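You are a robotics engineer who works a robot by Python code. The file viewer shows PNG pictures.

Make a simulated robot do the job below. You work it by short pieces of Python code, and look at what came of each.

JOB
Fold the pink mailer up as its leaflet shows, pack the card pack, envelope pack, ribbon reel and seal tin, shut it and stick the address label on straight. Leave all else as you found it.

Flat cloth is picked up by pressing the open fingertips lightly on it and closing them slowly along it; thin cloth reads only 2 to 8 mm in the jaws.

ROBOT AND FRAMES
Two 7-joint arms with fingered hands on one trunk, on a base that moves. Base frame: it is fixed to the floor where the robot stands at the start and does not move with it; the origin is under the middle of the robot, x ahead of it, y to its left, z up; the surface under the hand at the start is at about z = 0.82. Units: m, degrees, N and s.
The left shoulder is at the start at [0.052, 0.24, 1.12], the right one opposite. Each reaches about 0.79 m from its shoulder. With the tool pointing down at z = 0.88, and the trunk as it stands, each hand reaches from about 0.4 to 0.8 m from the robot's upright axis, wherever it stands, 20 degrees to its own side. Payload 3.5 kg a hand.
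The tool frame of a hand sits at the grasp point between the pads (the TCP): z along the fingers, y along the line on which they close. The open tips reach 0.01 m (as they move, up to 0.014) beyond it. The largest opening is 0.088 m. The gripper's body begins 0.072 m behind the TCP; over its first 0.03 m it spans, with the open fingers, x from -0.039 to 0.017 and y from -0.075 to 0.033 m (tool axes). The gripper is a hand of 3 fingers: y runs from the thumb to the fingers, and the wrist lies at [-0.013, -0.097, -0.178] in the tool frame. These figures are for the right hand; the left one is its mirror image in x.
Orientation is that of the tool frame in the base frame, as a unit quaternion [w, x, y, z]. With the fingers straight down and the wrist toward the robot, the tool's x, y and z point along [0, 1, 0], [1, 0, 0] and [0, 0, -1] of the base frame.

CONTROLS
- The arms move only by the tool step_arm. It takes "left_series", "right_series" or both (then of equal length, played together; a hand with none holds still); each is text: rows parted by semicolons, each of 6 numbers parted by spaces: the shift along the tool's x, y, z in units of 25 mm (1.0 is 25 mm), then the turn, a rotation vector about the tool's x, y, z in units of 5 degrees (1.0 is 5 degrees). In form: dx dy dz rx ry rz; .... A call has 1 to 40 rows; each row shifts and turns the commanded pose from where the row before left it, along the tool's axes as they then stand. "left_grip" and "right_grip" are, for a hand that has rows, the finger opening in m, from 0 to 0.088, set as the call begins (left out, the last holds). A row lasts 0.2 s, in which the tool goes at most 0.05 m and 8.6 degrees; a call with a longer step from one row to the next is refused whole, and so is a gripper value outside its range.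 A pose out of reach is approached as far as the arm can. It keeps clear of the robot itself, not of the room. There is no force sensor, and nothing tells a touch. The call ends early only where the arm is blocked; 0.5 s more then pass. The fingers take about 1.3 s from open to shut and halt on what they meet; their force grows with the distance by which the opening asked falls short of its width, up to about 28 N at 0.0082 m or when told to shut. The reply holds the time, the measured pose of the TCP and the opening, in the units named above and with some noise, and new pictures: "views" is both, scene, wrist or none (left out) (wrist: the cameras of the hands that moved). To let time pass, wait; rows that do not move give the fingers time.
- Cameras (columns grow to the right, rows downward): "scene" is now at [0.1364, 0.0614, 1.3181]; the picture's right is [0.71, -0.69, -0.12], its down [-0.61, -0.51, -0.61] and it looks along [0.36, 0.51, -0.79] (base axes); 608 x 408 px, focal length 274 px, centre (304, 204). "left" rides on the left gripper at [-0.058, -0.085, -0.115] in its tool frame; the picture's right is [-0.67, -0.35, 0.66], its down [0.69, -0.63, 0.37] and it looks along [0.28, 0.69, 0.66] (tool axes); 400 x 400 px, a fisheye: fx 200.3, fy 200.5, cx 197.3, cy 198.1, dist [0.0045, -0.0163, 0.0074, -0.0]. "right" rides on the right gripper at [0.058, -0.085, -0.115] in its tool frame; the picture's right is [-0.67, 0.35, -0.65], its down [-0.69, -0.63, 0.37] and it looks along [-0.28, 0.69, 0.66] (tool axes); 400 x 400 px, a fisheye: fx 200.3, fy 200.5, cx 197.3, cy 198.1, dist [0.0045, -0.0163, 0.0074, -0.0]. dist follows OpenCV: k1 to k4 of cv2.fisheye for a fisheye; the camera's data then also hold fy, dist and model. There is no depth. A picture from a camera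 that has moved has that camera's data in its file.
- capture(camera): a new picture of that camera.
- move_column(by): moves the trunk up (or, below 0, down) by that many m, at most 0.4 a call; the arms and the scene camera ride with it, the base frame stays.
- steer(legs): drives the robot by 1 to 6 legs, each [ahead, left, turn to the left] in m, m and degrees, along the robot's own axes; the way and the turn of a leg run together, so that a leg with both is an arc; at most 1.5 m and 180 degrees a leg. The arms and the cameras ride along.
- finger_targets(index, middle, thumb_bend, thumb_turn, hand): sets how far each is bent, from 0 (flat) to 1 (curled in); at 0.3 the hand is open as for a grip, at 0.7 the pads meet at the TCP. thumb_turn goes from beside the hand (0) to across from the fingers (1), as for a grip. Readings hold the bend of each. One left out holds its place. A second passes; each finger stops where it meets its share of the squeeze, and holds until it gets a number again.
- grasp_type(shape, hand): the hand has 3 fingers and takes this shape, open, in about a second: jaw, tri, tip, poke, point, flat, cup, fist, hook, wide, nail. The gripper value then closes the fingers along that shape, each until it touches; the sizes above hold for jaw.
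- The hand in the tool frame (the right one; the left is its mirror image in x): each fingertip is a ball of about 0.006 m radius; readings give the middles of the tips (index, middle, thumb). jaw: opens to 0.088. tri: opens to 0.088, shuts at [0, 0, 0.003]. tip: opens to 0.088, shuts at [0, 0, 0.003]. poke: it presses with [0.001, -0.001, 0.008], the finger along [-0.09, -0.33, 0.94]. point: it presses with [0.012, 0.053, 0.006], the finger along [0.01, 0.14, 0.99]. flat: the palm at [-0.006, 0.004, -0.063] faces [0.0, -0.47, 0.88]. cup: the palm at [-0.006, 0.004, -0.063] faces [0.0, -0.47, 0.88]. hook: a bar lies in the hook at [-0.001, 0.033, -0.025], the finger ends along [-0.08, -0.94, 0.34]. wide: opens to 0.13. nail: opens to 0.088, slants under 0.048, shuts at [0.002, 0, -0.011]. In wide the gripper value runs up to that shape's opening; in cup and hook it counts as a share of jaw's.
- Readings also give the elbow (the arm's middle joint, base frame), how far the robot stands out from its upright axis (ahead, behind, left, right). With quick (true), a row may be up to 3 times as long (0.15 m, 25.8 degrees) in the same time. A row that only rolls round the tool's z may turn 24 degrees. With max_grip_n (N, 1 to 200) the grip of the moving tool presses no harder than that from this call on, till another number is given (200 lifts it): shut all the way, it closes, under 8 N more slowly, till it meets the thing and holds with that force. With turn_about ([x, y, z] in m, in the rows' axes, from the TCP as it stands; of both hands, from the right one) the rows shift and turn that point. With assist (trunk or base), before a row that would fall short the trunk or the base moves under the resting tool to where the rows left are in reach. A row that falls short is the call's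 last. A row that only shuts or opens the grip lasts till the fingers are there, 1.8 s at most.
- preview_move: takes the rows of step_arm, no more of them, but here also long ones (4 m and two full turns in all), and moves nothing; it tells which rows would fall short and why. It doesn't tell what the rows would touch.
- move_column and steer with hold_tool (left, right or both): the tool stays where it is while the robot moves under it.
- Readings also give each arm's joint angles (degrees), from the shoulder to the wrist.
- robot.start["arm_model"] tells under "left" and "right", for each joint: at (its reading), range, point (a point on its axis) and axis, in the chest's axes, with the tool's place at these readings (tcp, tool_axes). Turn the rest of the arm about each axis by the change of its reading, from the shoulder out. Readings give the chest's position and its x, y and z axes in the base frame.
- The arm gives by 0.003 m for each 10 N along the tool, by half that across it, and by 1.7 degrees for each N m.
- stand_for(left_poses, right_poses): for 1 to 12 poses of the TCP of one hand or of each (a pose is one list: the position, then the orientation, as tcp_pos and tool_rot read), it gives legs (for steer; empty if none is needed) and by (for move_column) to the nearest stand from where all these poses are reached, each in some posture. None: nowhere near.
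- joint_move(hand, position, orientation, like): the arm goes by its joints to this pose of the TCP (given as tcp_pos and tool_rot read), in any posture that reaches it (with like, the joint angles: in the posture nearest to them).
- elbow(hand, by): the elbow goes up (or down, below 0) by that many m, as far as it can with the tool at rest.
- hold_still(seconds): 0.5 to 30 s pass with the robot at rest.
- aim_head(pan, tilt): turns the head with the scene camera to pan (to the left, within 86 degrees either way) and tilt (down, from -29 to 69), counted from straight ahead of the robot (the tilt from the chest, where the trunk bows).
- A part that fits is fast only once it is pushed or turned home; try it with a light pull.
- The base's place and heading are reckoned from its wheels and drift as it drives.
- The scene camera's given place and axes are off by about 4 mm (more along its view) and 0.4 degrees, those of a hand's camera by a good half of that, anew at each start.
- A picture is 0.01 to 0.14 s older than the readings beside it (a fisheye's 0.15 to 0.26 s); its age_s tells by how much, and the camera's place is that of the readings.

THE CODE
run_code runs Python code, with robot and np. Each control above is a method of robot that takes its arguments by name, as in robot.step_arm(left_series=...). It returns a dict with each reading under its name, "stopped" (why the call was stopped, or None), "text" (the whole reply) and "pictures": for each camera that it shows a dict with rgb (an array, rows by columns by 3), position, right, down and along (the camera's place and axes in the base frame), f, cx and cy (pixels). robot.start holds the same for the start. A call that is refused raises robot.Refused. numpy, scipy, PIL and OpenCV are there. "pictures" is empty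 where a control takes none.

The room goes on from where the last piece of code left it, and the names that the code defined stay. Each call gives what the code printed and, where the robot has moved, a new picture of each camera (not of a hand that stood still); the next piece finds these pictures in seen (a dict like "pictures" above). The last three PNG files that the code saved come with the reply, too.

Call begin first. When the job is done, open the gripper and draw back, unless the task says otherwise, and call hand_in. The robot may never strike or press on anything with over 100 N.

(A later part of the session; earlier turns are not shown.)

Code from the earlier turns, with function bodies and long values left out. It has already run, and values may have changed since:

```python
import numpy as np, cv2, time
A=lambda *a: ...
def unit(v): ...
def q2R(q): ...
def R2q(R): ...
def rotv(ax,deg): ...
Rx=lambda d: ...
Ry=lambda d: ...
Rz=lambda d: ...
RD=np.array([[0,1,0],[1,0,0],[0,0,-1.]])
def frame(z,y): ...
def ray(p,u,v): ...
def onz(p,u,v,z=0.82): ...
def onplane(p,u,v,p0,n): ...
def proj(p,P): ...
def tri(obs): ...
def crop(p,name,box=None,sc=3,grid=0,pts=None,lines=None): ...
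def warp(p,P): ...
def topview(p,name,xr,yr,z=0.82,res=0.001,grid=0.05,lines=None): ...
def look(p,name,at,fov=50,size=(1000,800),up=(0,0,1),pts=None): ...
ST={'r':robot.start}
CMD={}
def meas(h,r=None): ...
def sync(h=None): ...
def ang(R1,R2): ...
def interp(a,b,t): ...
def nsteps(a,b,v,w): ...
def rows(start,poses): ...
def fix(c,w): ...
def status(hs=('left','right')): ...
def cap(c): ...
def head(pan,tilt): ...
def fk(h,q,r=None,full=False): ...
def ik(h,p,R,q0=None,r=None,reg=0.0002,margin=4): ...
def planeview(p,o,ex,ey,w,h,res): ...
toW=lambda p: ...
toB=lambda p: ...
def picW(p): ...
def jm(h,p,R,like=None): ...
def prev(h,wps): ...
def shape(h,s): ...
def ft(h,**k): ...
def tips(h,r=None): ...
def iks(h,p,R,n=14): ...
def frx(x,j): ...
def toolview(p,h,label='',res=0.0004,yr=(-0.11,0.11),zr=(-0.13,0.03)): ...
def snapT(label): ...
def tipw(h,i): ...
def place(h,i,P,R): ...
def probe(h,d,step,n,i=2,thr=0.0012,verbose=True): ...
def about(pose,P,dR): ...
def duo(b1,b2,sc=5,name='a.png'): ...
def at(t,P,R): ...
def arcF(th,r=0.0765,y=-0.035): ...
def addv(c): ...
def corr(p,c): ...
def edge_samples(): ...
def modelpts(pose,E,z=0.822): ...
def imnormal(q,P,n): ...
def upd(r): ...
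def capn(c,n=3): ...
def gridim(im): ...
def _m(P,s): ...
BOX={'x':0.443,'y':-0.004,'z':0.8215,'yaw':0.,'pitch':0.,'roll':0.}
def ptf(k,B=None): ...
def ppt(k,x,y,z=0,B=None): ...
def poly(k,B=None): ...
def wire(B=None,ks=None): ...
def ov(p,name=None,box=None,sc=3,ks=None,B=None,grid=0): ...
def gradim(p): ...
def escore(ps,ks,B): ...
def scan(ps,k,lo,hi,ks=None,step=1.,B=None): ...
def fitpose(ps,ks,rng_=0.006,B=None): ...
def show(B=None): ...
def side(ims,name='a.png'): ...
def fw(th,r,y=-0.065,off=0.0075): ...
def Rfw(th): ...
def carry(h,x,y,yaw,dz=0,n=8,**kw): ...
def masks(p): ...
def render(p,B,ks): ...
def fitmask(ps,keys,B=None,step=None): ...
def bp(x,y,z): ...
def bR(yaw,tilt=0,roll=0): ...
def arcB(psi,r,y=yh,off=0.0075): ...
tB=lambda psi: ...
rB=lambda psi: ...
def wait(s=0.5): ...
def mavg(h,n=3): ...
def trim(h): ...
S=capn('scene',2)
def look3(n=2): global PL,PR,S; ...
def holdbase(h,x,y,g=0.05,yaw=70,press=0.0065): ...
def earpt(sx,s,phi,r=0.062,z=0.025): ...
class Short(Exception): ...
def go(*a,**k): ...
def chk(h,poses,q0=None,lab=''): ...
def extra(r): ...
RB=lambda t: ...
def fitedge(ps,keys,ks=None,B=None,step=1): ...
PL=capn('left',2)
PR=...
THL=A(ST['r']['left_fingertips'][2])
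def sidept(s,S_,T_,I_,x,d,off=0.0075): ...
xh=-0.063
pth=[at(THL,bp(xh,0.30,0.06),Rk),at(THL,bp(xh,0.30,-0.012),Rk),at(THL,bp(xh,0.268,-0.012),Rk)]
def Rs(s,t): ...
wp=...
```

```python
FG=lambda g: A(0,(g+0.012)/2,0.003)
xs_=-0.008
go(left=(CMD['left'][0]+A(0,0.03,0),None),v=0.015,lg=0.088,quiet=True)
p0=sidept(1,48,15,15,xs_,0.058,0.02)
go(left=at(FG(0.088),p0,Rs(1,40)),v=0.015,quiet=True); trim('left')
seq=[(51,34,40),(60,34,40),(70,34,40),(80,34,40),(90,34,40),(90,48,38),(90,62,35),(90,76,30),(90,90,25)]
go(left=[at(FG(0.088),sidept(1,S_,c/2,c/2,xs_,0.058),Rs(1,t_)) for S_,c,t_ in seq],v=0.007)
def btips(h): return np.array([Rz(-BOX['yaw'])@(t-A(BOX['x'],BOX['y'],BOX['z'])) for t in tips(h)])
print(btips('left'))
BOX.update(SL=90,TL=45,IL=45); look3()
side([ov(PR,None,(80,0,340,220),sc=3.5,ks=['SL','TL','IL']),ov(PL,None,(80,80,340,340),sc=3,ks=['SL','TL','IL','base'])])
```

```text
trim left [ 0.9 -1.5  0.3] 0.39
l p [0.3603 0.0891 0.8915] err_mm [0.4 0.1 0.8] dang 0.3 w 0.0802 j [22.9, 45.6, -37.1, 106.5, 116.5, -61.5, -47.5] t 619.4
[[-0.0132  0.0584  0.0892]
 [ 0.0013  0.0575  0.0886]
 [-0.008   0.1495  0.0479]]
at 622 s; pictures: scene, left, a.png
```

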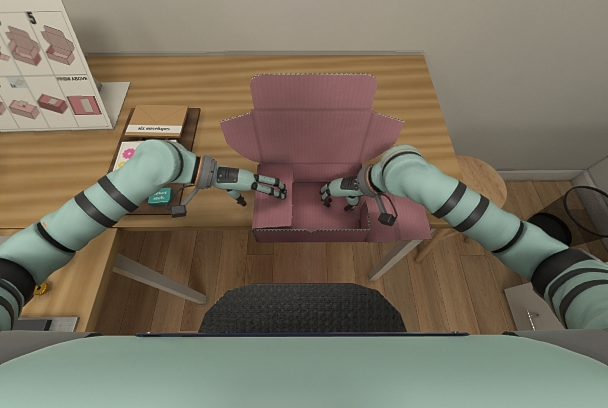

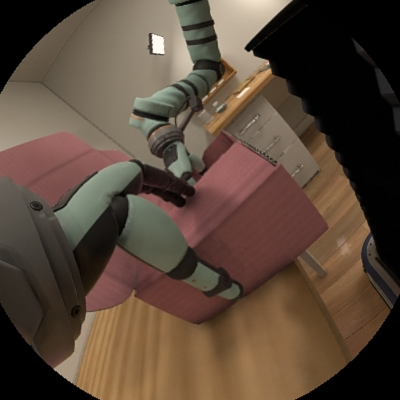

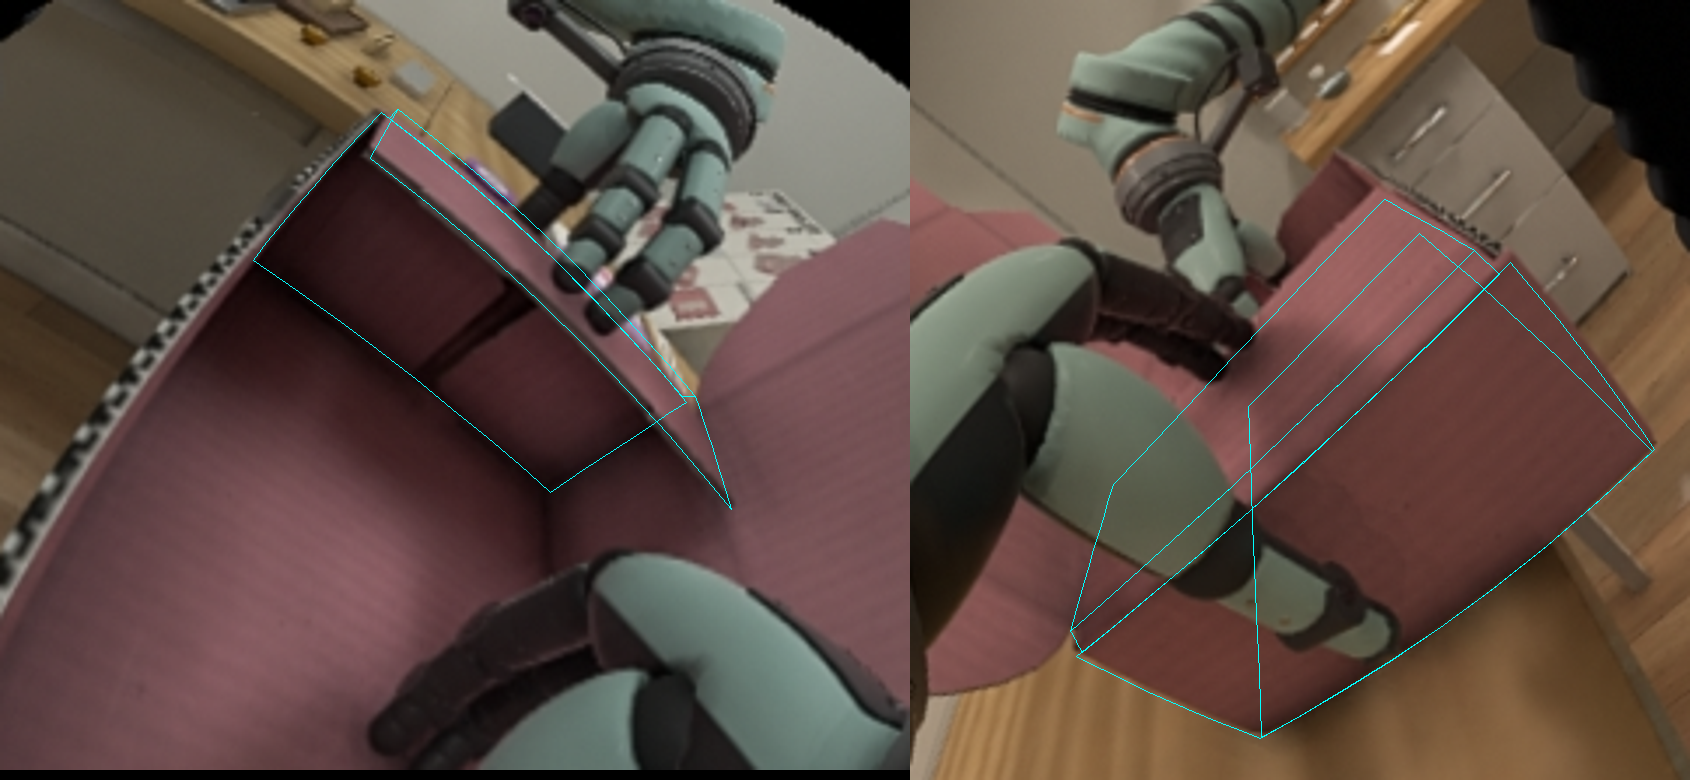

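```python
def rollpose(s,phi,d,zT,x=xs_,Tang=None):
    Ta=min(90,phi*0.53) if Tang is None else Tang
    F=sidept(s,90,Ta,phi-Ta,x,d,0.007); T=bp(x,s*(0.1207+0.007),zT); v=F-T; L=np.linalg.norm(v)
    tau=np.degrees(np.arcsin(v[2]/L)); R=Rs(s,tau); return ((F+T)/2-R@A(0,0,0.003),R),L-0.012,tau
RS=[(92,.058,.047),(106,.058,.044),(118,.057,.040),(128,.056,.037),(137,.054,.034),(145,.052,.032),(153,.050,.030),(161,.048,.029),(168,.047,.029)]
for a_ in RS: print(a_,np.round(rollpose(1,*a_)[1:],4))
for a_ in RS[:5]:
    P_,g,tau=rollpose(1,*a_); go(left=P_,lg=round(float(g),4),v=0.005,w=3,quiet=True); b=btips('left'); print(a_[0],ST['r']['left_width'],b[0],b[2])
BOX.update(SL=90,TL=73,IL=64); look3()
side([ov(PR,None,(80,0,340,220),sc=3.5,ks=['SL','TL','IL']),ov(PL,None,(80,80,340,340),sc=3,ks=['SL','TL','base'])])
```

```text
(92, 0.058, 0.047) [ 0.0683 28.0282]
(106, 0.058, 0.044) [ 0.0634 19.9328]
(118, 0.057, 0.04) [ 0.0576 14.7251]
(128, 0.056, 0.037) [ 0.0515 10.5939]
(137, 0.054, 0.034) [0.0447 8.4376]
(145, 0.052, 0.032) [0.0382 6.7768]
(153, 0.05, 0.03) [0.0316 6.0436]
(161, 0.048, 0.029) [0.0249 5.1425]
(168, 0.047, 0.029) [0.0191 2.5909]
92 0.0681 [-0.0148  0.0577  0.0823] [-0.0085  0.1301  0.0456]
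106 0.06 [-0.0126  0.0609  0.0685] [-0.0068  0.126   0.0463]
118 0.0547 [-0.0118  0.0631  0.0565] [-0.0069  0.1277  0.0405]
128 0.0479 [-0.0119  0.0656  0.0482] [-0.007   0.126   0.0381]
137 0.0409 [-0.0117  0.0731  0.0424] [-0.0071  0.1253  0.0361]
at 630 s; pictures: scene, left, a.png
```

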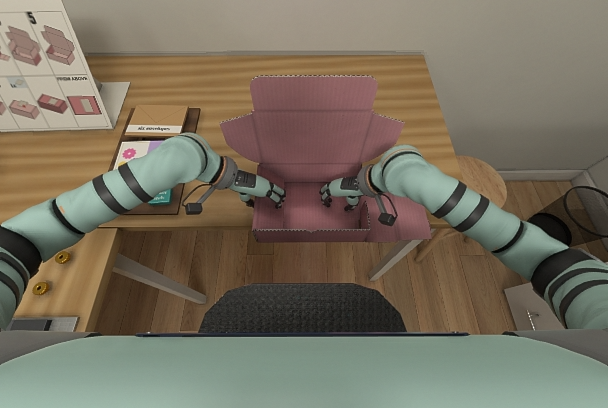

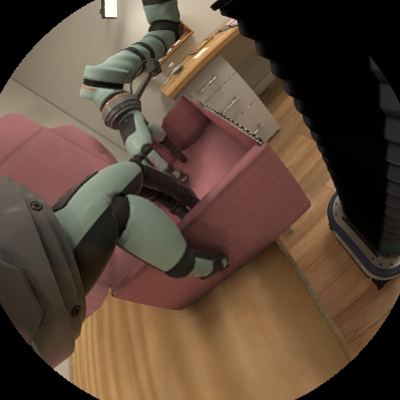

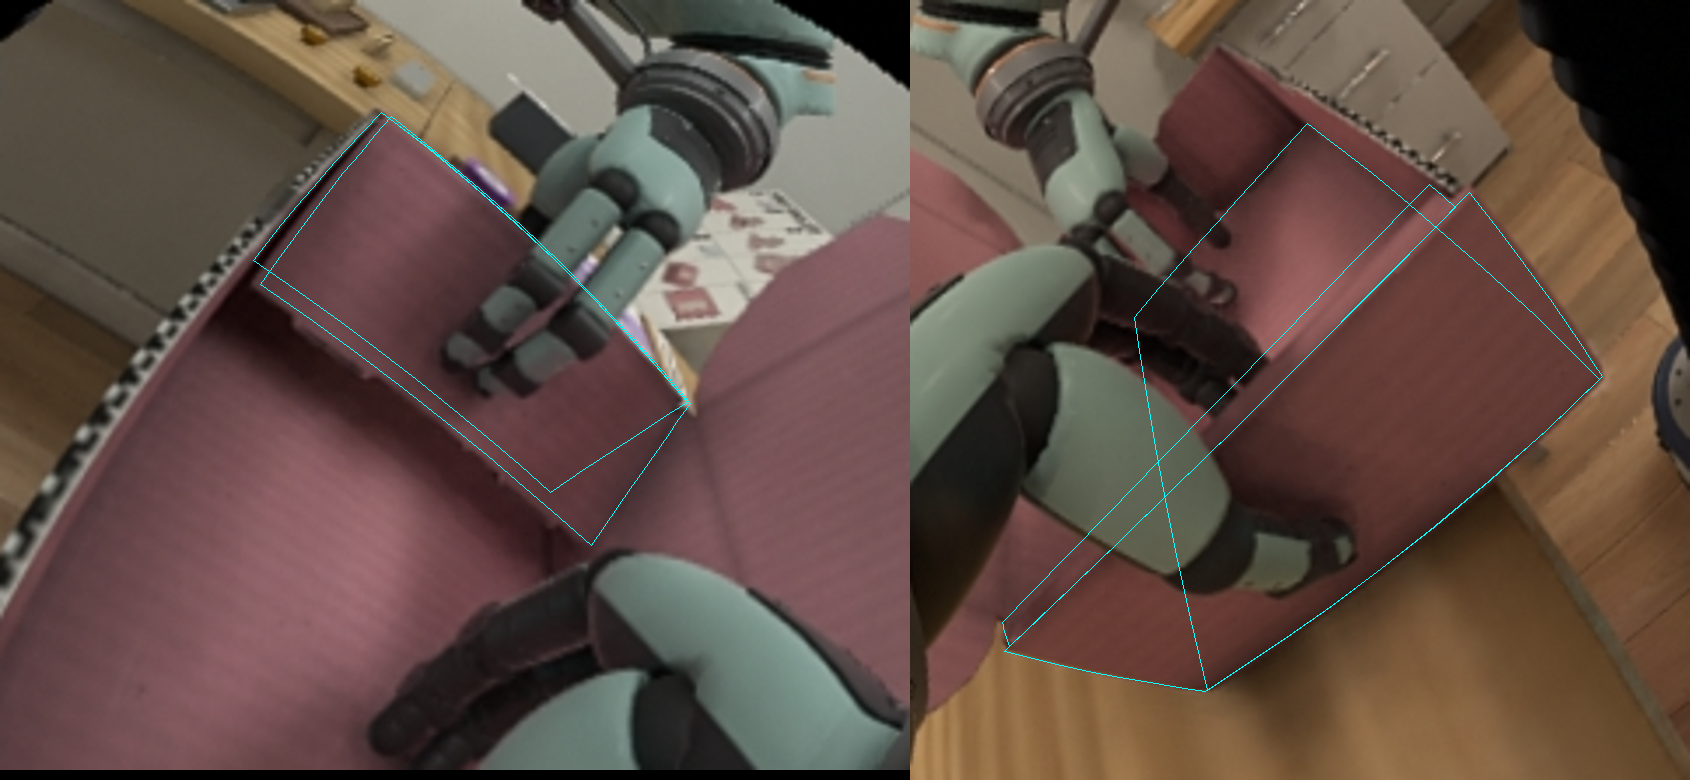

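```python
for a_ in RS[5:]:
    P_,g,tau=rollpose(1,*a_); go(left=P_,lg=round(float(g),4),v=0.004,w=3,quiet=True); b=btips('left'); print(a_[0],ST['r']['left_width'],b[0],b[2])
for g,yc in[(0.014,0.1145),(0.009,0.1165),(0.003,0.117)]:
    go(left=(bp(xs_,yc,0.032),Rs(1,0)),lg=g,v=0.002,w=2,quiet=True,hold=2); b=btips('left'); print(g,ST['r']['left_width'],b[0],b[1],b[2])
BOX.update(SL=90,TL=90,IL=90); look3()
side([ov(PR,None,(80,0,340,220),sc=3.5,ks=['IL']),crop(S,None,(220,150,300,250),sc=7.5)])
```

```text
145 0.0354 [-0.0131  0.0796  0.0374] [-0.0078  0.1259  0.0324]
153 0.0259 [-0.0128  0.0927  0.0326] [-0.0086  0.1253  0.0308]
161 0.0256 [-0.013   0.0926  0.0312] [-0.0074  0.1249  0.031 ]
168 0.0234 [-0.0132  0.0952  0.0325] [-0.0078  0.125   0.0306]
0.014 0.0195 [-0.0133  0.0943  0.03  ] [0.0009 0.0952 0.0318] [-0.008   0.1251  0.0317]
0.009 0.0191 [-0.0134  0.0962  0.0292] [-0.0006  0.0962  0.0308] [-0.0092  0.1262  0.031 ]
0.003 0.0192 [-0.0135  0.0967  0.0291] [-0.0007  0.0967  0.0307] [-0.0094  0.1268  0.0309]
at 637 s; pictures: scene, left, a.png
```

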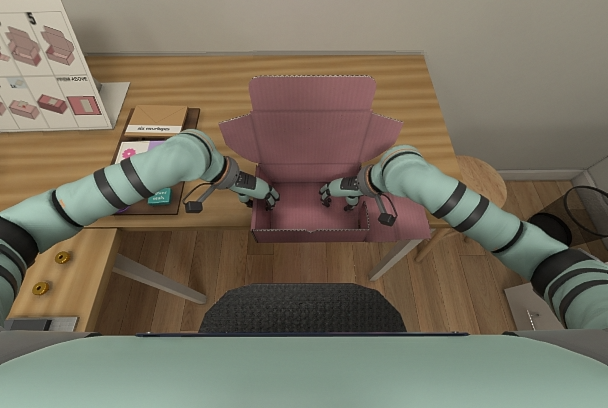

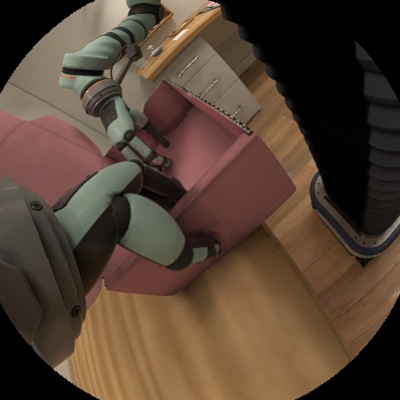

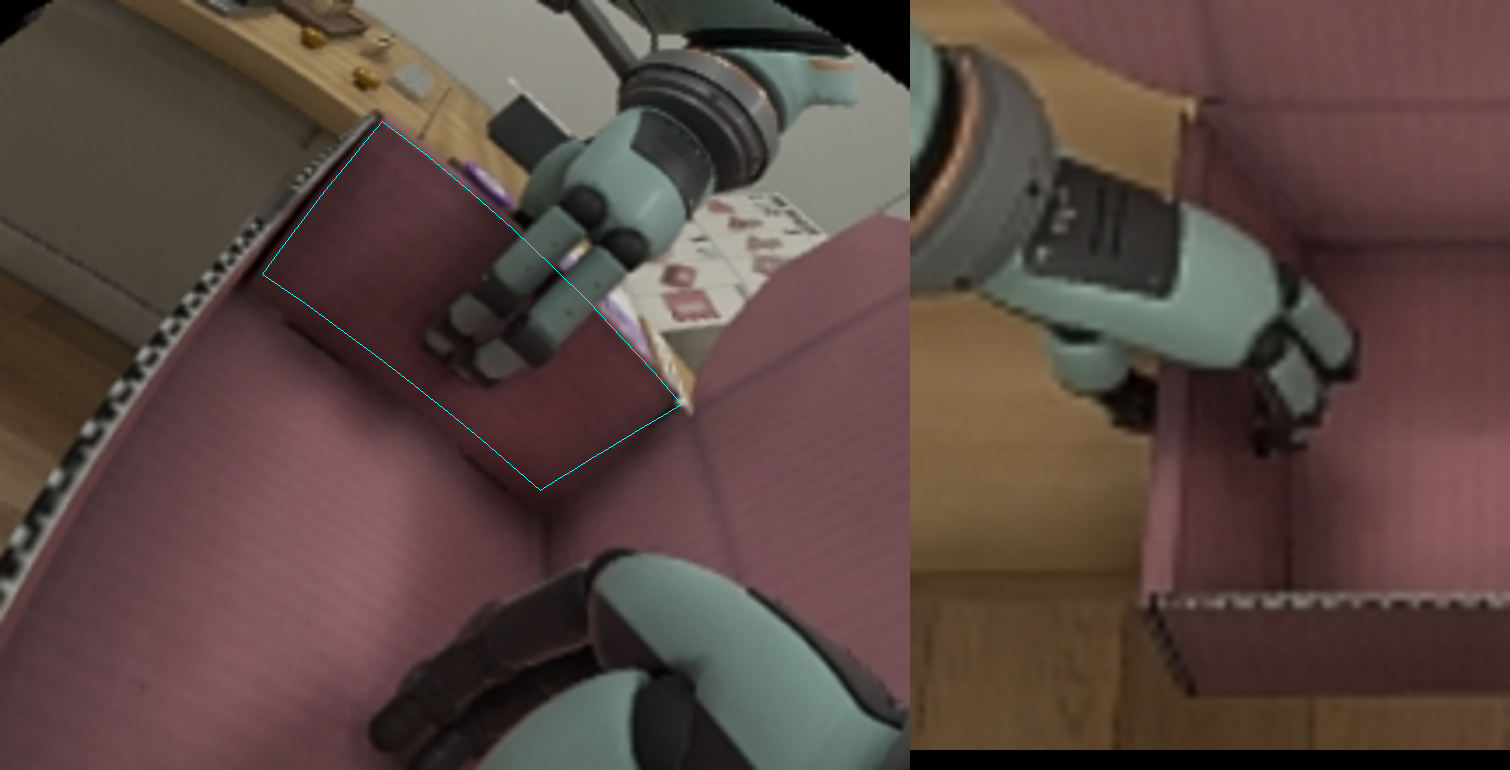

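```python
PR0=capn('right',4)
go(left=(None,None),lg=0.0,quiet=True,hold=5); wait(1.0); b=btips('left'); print(ST['r']['left_width'],ST['r']['left_bend'],b)
PR=capn('right',4)
sl=[[ppt('base',x1,0.112),ppt('base',x2,0.112),ppt('base',x2,0.116),ppt('base',x1,0.116),ppt('base',x1,0.112)] for x1,x2 in[(-0.059,-0.027),(0.027,0.059)]]
def bright(p,g=1.8):
    q=dict(p); q['rgb']=np.clip(p['rgb']*g,0,255).astype(np.uint8); return q
side([crop(bright(PR0),None,(140,60,260,160),sc=7.5),crop(bright(PR),None,(140,60,260,160),sc=7.5,lines=sl)])
```

```text
0.0179 [0.64, 0.64, 0.63, 1.0] [[-0.0124  0.102   0.0312]
 [-0.0006  0.1011  0.0317]
 [-0.0087  0.1257  0.0321]]
at 642 s; pictures: scene, a.png
```

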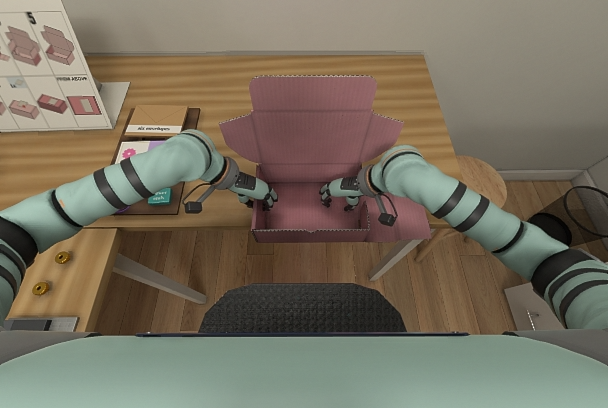

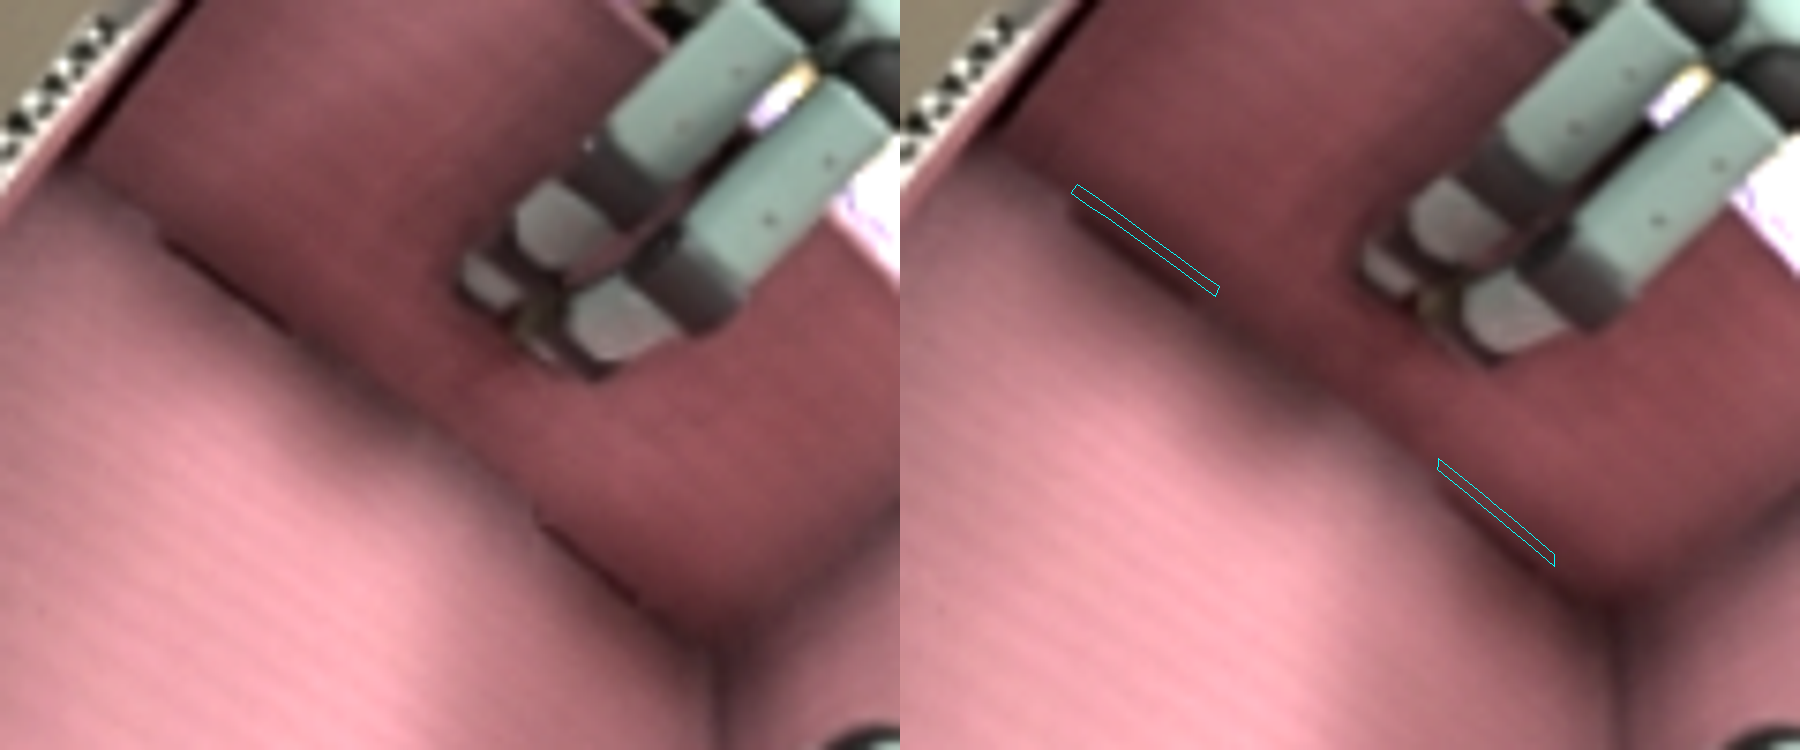

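```python
wait(2); b=btips('left'); print(ST['r']['left_width'],ST['r']['left_bend'],b[:,1],ST['r']['left_fingertips'])
for dy,dz in[(0.002,0.001),(0.003,0.002),(0.0,0.0)]:
    go(left=(bp(xs_,0.117+dy,0.032+dz),Rs(1,0)),v=0.001,quiet=True,hold=3); b=btips('left'); print(dy,dz,ST['r']['left_width'],b[:,1],b[:,2])
PR=capn('right',4); PL=capn('left',3)
side([crop(bright(PR),None,(140,60,260,160),sc=7.5,lines=sl),ov(PL,None,(80,110,320,330),sc=3.4,ks=['SL','TL'])])
```

```text
0.0131 [0.71, 0.71, 0.65, 1.0] [0.1093 0.1101 0.1259] [[-0.0016, 0.0084, 0.001], [0.0113, 0.0076, -0.0013], [0.0008, -0.0082, 0.0004]]
0.002 0.001 0.0108 [0.1104 0.1086 0.1264] [0.0301 0.031  0.0307]
0.003 0.002 0.011 [0.1105 0.11   0.1266] [0.03   0.0325 0.031 ]
0.0 0.0 0.0104 [0.1079 0.1097 0.1254] [0.0292 0.0313 0.0297]
at 649 s; pictures: scene, left, a.png
```

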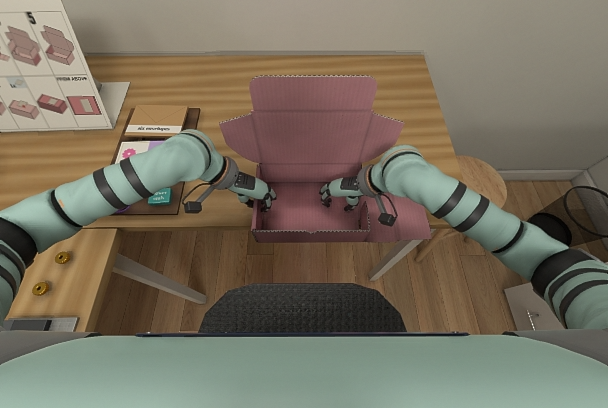

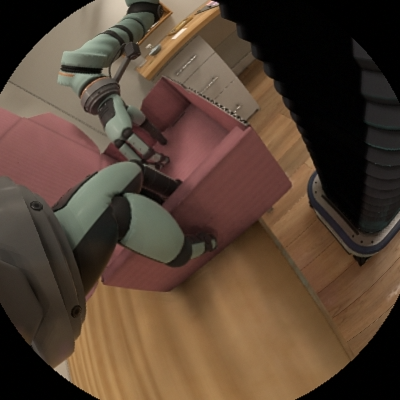

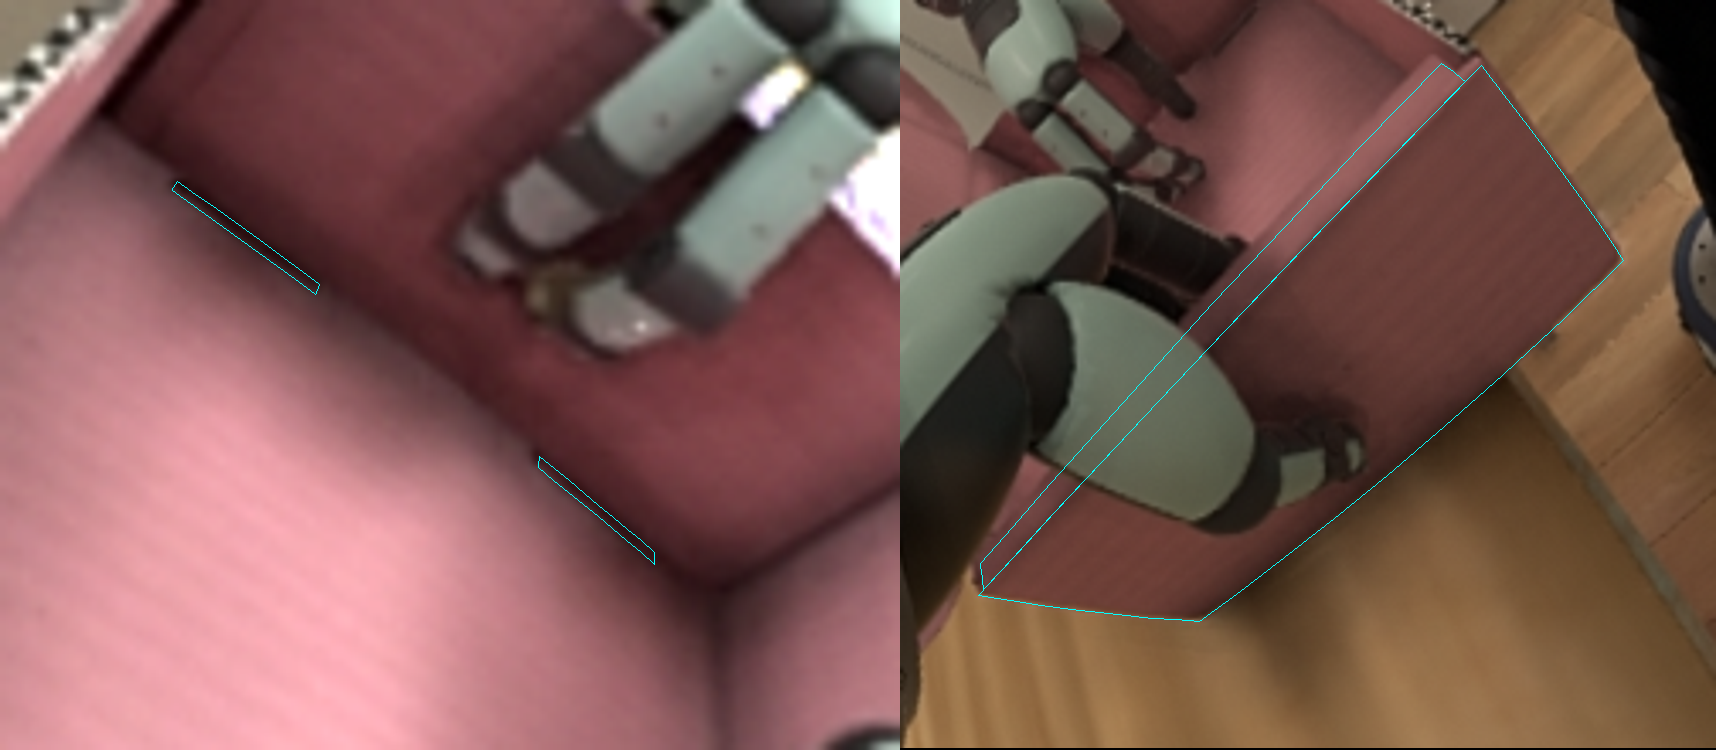

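```python
go(left=(bp(xs_,0.115,0.033),Rs(1,0)),lg=0.04,quiet=True,hold=3); wait(1.0); b=btips('left'); print(ST['r']['left_width'],b[:,1])
PR=capn('right',4); PL=capn('left',3)
side([crop(bright(PR),None,(130,20,290,160),sc=5.5,lines=sl),ov(PL,None,(80,110,320,330),sc=3.4,ks=['SL','TL'])])
```

```text
0.04 [0.0915 0.0919 0.1436]
at 651 s; pictures: scene, left, a.png
```

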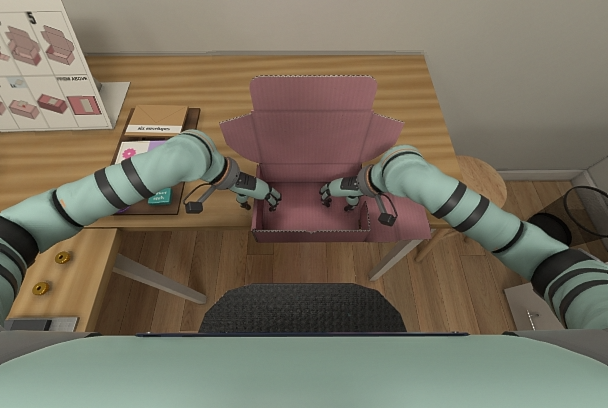

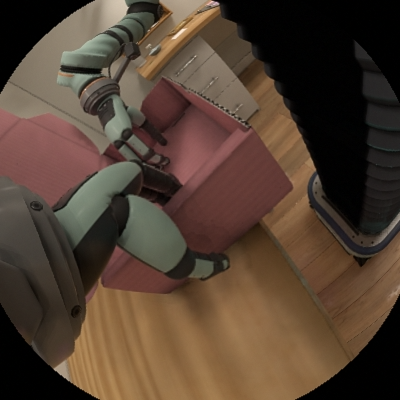

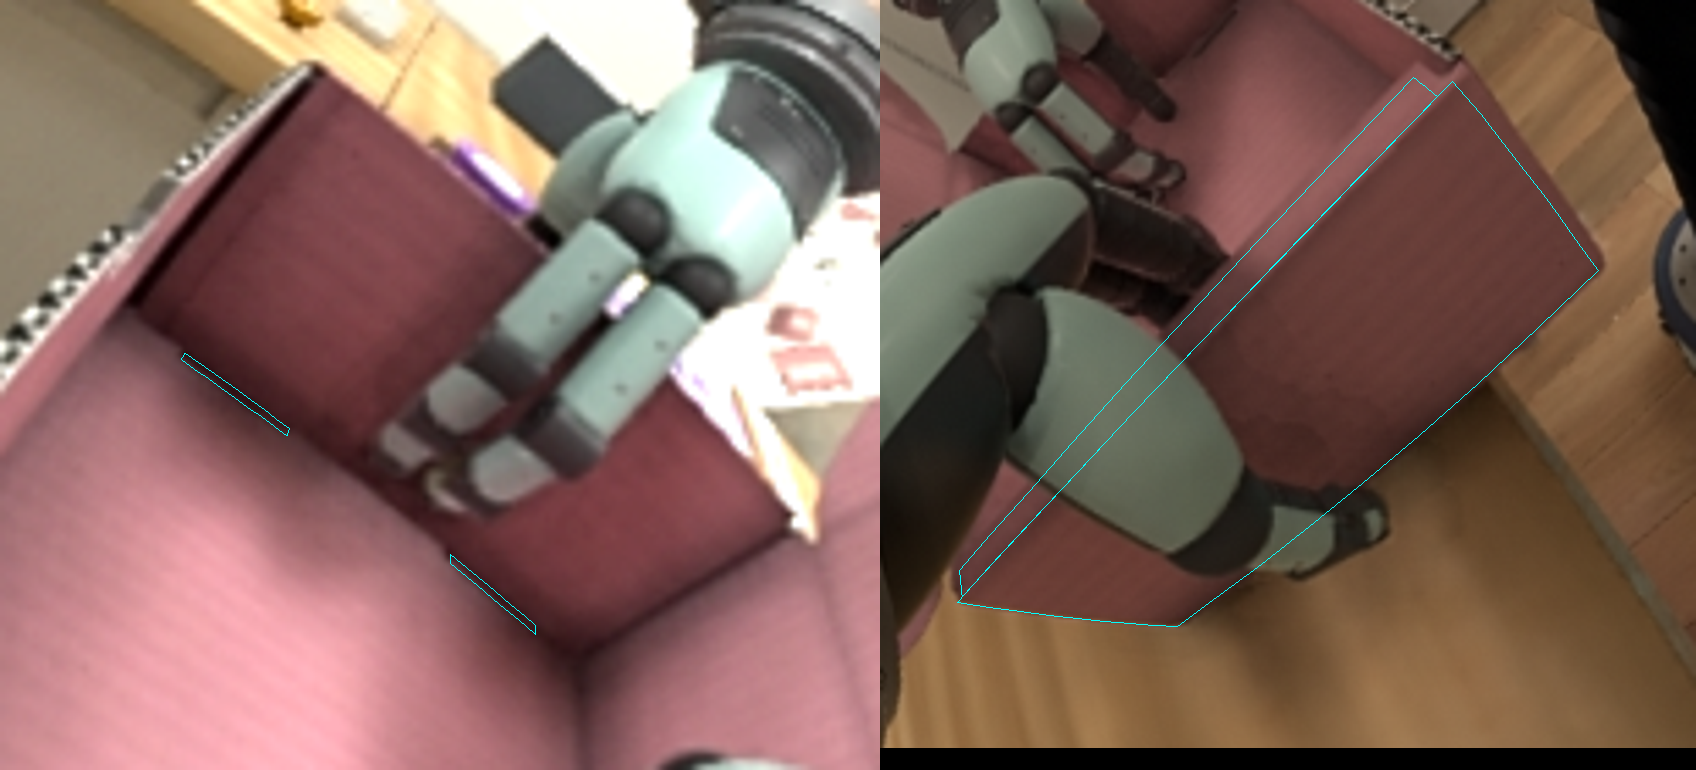

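```python
go(left=[(bp(xs_,0.117,0.125),Rs(1,0)),(bp(-0.01,0.16,0.14),bR(-70))],v=0.015,quiet=True)
go(right=[(bp(0.005,-0.06,0.02),None),(bp(0.0,-0.055,0.12),None),(A(0.34,-0.29,0.96),Rz(80)@RD)],v=0.02,quiet=True)
shape('right','nail'); wait(1.0); go(right=(None,None),rg=0.048,quiet=True); wait(0.5); TH=A(ST['r']['right_fingertips'][2]); print(TH)
print(fitmask(look3(),['x','y','yaw','B','lid'],step=0.3)); print(scan([PL,S],'eBR',80,105),scan([PL,S],'eFR',80,105))
side([ov(PL,sc=2.2),ov(PR,sc=2.2)])
```

```text
[ 0.0003 -0.0293 -0.0108]
{'x': 0.368, 'y': -0.0154, 'yaw': -0.0, 'B': 87.7, 'lid': 0.1}
(98.0, np.float64(0.789), 0.671) (92.0, np.float64(0.649), 0.577)
at 663 s; pictures: scene, right, left, a.png
```

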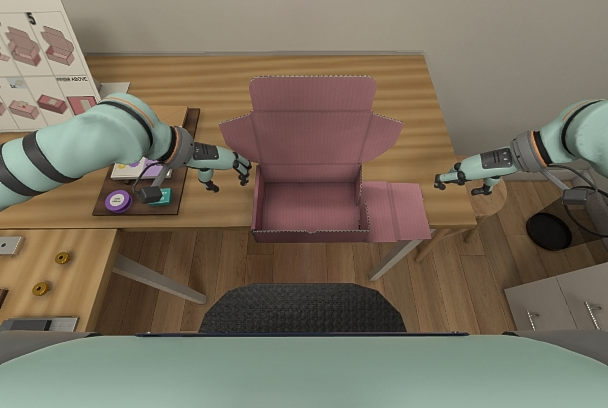

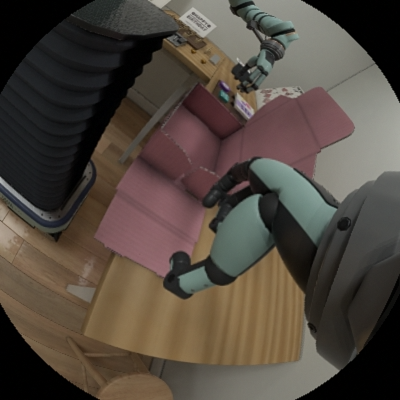

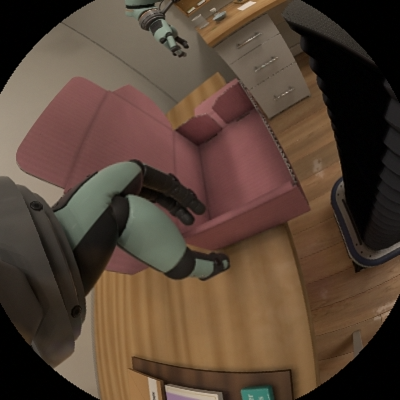

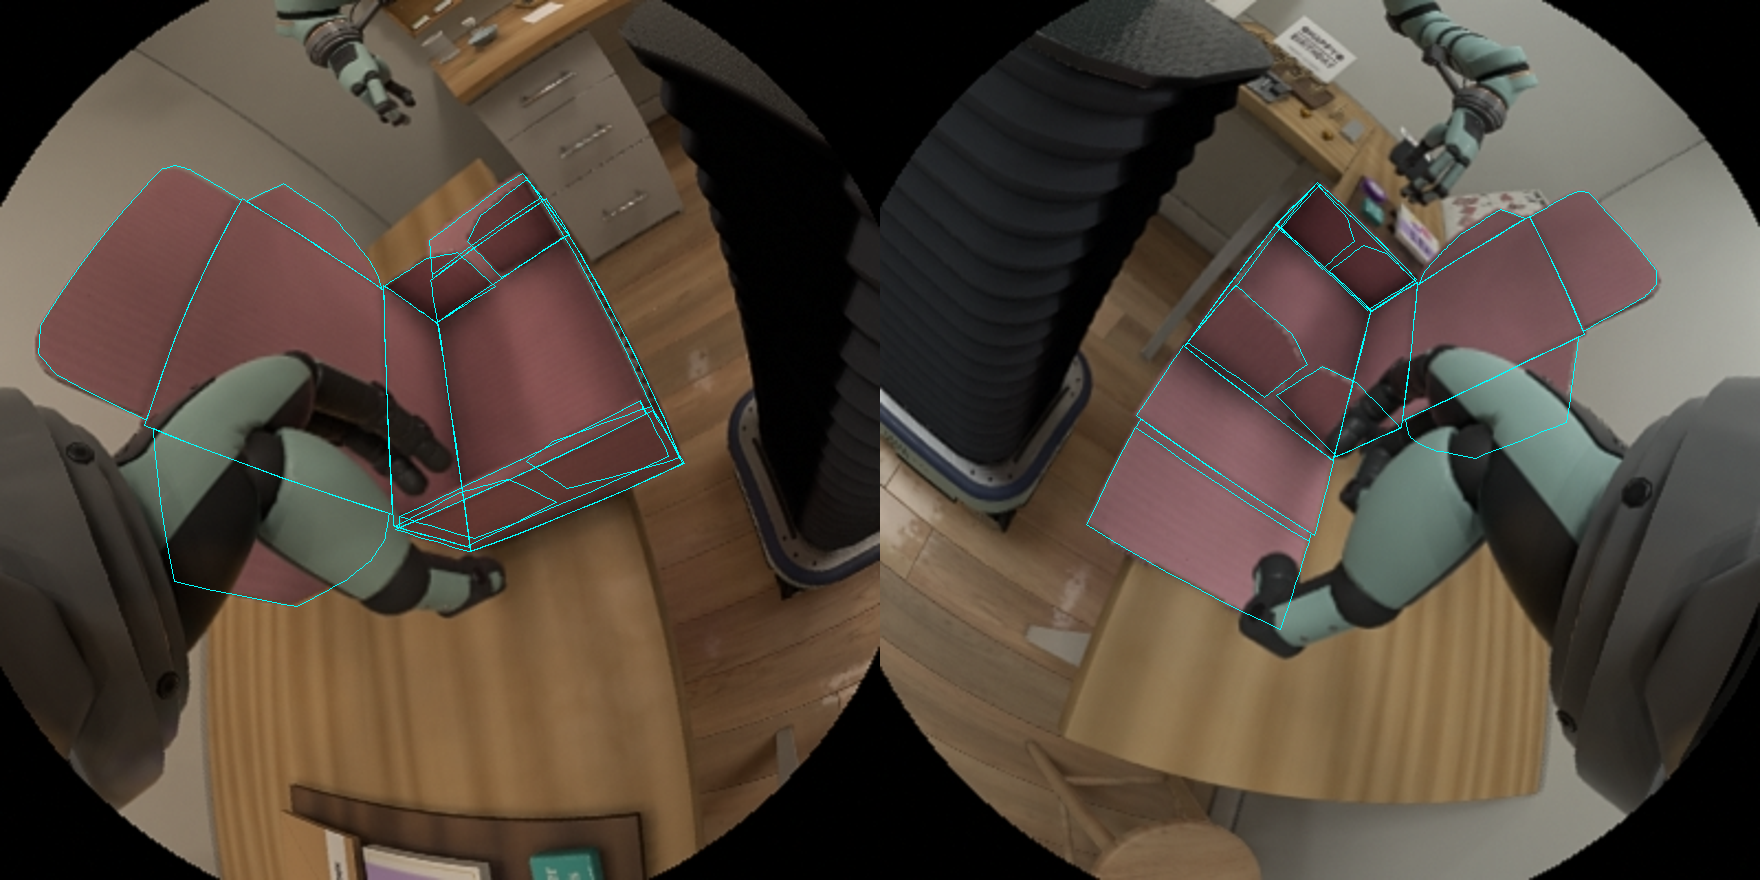

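```python
holdbase('left',0.005,0.055,g=0.035,press=0.0055)
Rk=Rs(-1,28)
pth=[at(TH,bp(xh,-0.30,0.06),Rk),at(TH,bp(xh,-0.30,-0.012),Rk),at(TH,bp(xh,-0.268,-0.012),Rk)]
assert prev('right',pth)
go(right=pth[0],quiet=True); trim('right'); go(right=pth[1],v=0.012,quiet=True); go(right=pth[2],v=0.006,quiet=True); print(btips('right')[2])
wp=[at(TH,sidept(-1,S_,c*0.5,c*0.5,x_,d_),Rs(-1,t_)) for S_,c,x_,d_,t_ in[(0,0,xh,0.065,28),(3,3,xh,0.065,28),(7,7,xh,0.064,28),(12,12,xh,0.063,26),(18,16,xh,0.062,24),(23,19,-0.045,0.061,22),(29,21,-0.025,0.060,20),(37,23,-0.012,0.060,20),(46,25,-0.012,0.060,20)]]
go(right=wp,v=0.007); 
BOX.update(SR=46,TR=12,IR=12)
print(fitmask(look3(),['SR','IR'],step=0.5))
side([ov(PL,None,(60,0,320,220),sc=3.5,ks=['SR','TR','IR']),ov(S,None,(290,120,460,260),sc=5.5,ks=['SR','TR','IR','base'])])
```

```text
trim left [ 1.  -0.9 -2.5] 0.75
l p [0.372  0.0396 0.833 ] err_mm [-1.   0.1  6. ] dang 0.2 w 0.0355 j [36.4, 38.0, -57.2, 107.8, 68.0, -63.0, 11.0] t 668.1
every row is in reach
trim right [-0.  -1.5 -2.6] 0.62
[-0.0636 -0.2691 -0.0115]
r p [ 0.355  -0.1879  0.9362] err_mm [-1.3 -0.5  0.3] dang 0.4 w 0.0477 j [15.7, 54.8, -19.6, 110.8, 128.2, -79.6, -42.0] t 679.6
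{'SR': 49.9, 'IR': 1.9}
at 680 s; pictures: scene, right, left, a.png
```

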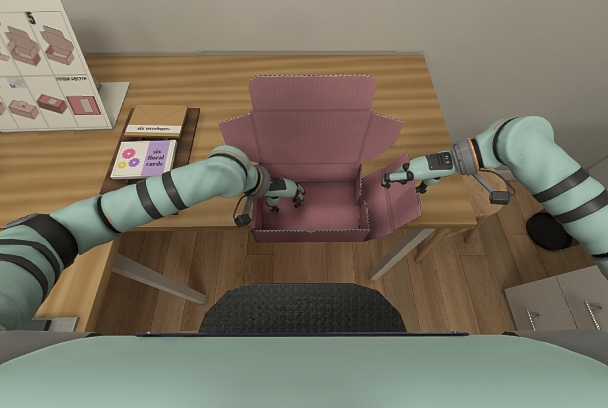

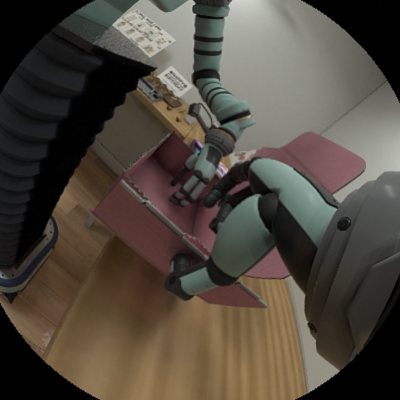

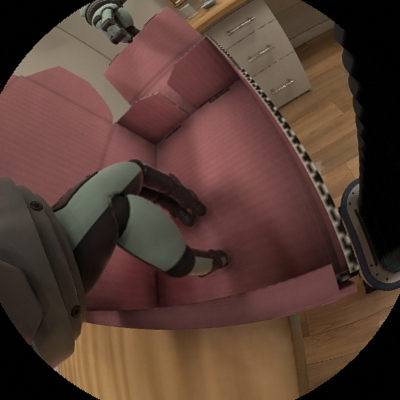

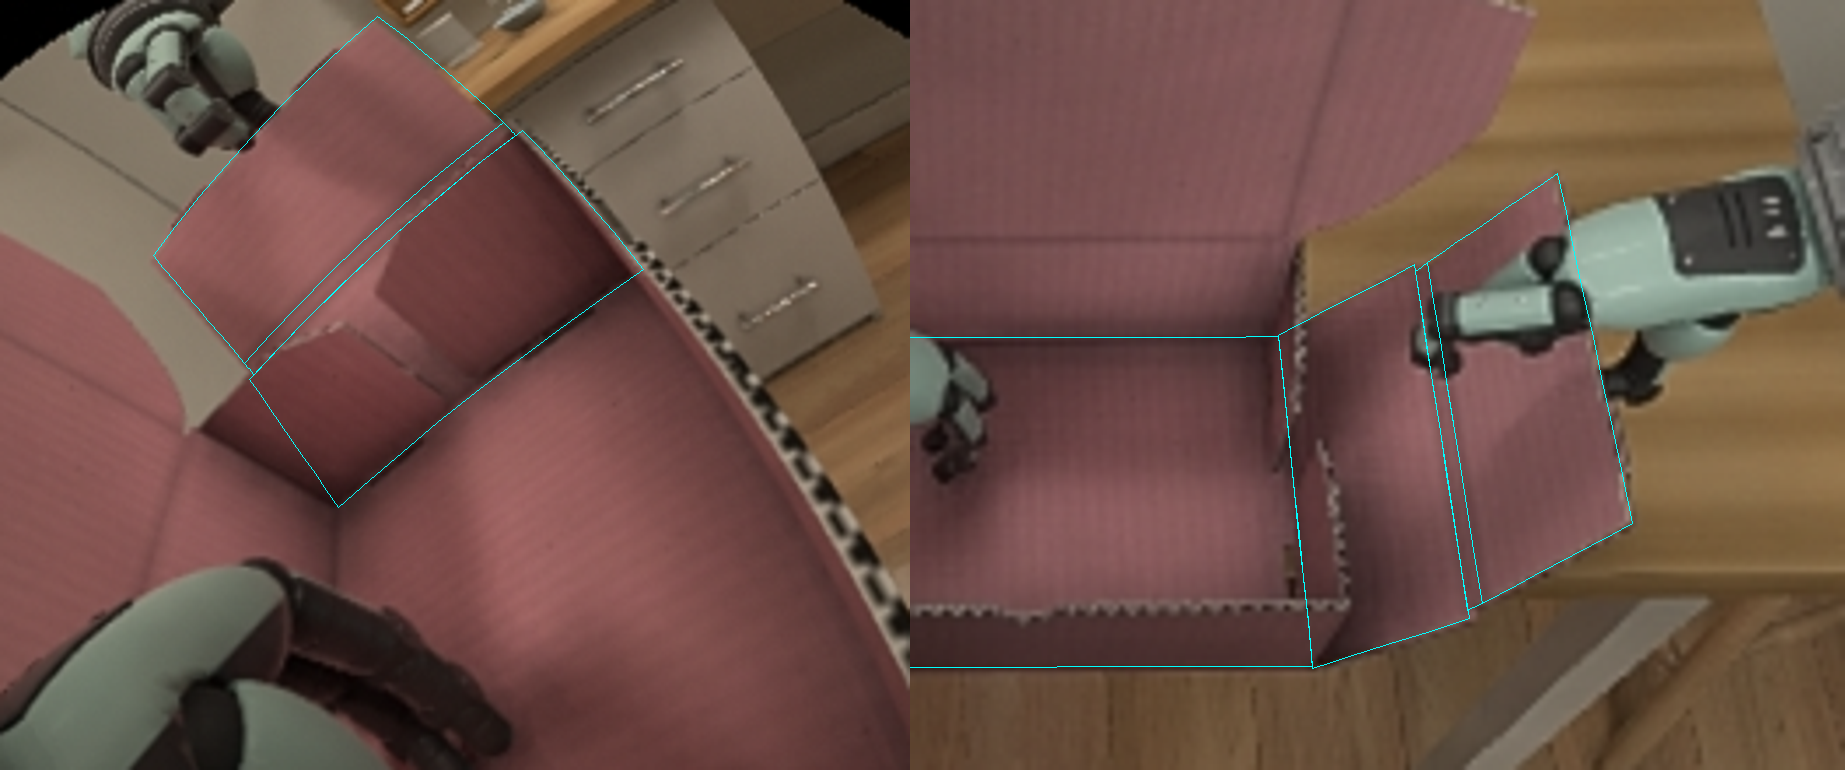

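```python
wp=[at(TH,sidept(-1,S_,c*0.5,c*0.5,x_,0.060),Rs(-1,t_)) for S_,c,x_,t_ in[(54,25,-0.015,20),(62,25,-0.018,20),(70,25,-0.02,20),(80,25,-0.022,20),(90,25,-0.025,20),(90,40,-0.025,20),(90,55,-0.025,20),(90,70,-0.025,18)]]
go(right=wp,v=0.007)
BOX.update(SR=90,TR=35,IR=35); PL=capn('left',2); I1=ov(PL,None,(60,0,320,220),sc=3.5,ks=['SR','TR','IR'])
wp=[at(TH,sidept(-1,S_,c*0.5,c*0.5,-0.02,d_),Rs(-1,20)) for S_,c,d_ in[(90,55,.06),(90,40,.06),(80,35,.06),(70,30,.06),(60,25,.062),(52,22,.065),(45,18,.07),(40,14,.08),(40,14,.10)]]
go(right=wp,v=0.009); go(right=(CMD['right'][0]+A(0,-0.03,0),None),v=0.015,quiet=True)
BOX.update(SR=51,TR=20,IR=12)
print(fitmask(look3(),['SR','TR'],step=0.6)); print(fitmask([S,PL,PR],['x','y','yaw'],step=0.3))
side([I1,ov(PL,None,(60,0,320,220),sc=3.5,ks=['SR','TR','IR'])])
shape('right','jaw'); wait(1.0); print(ST['r']['right_fingertips'])
```

```text
r p [ 0.3427 -0.0477  0.9292] err_mm [-0.7 -0.9  0.4] dang 0.3 w 0.0477 j [26.5, 40.3, -35.9, 116.6, 101.5, -71.6, -21.2] t 685.3
r p [ 0.3471 -0.2329  0.9527] err_mm [-1.2 -0.7  1.3] dang 0.2 w 0.048 j [11.9, 61.3, -14.6, 110.0, 137.3, -82.4, -46.2] t 691.5
{'SR': 52.5, 'TR': 16.0}
{'x': 0.3677, 'y': -0.0139, 'yaw': 0.1}
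[[0.0041, 0.0508, 0.0024], [-0.0087, 0.0499, 0.0036], [-0.0004, -0.0504, 0.0004]]
at 695 s; pictures: scene, right, left, a.png
```

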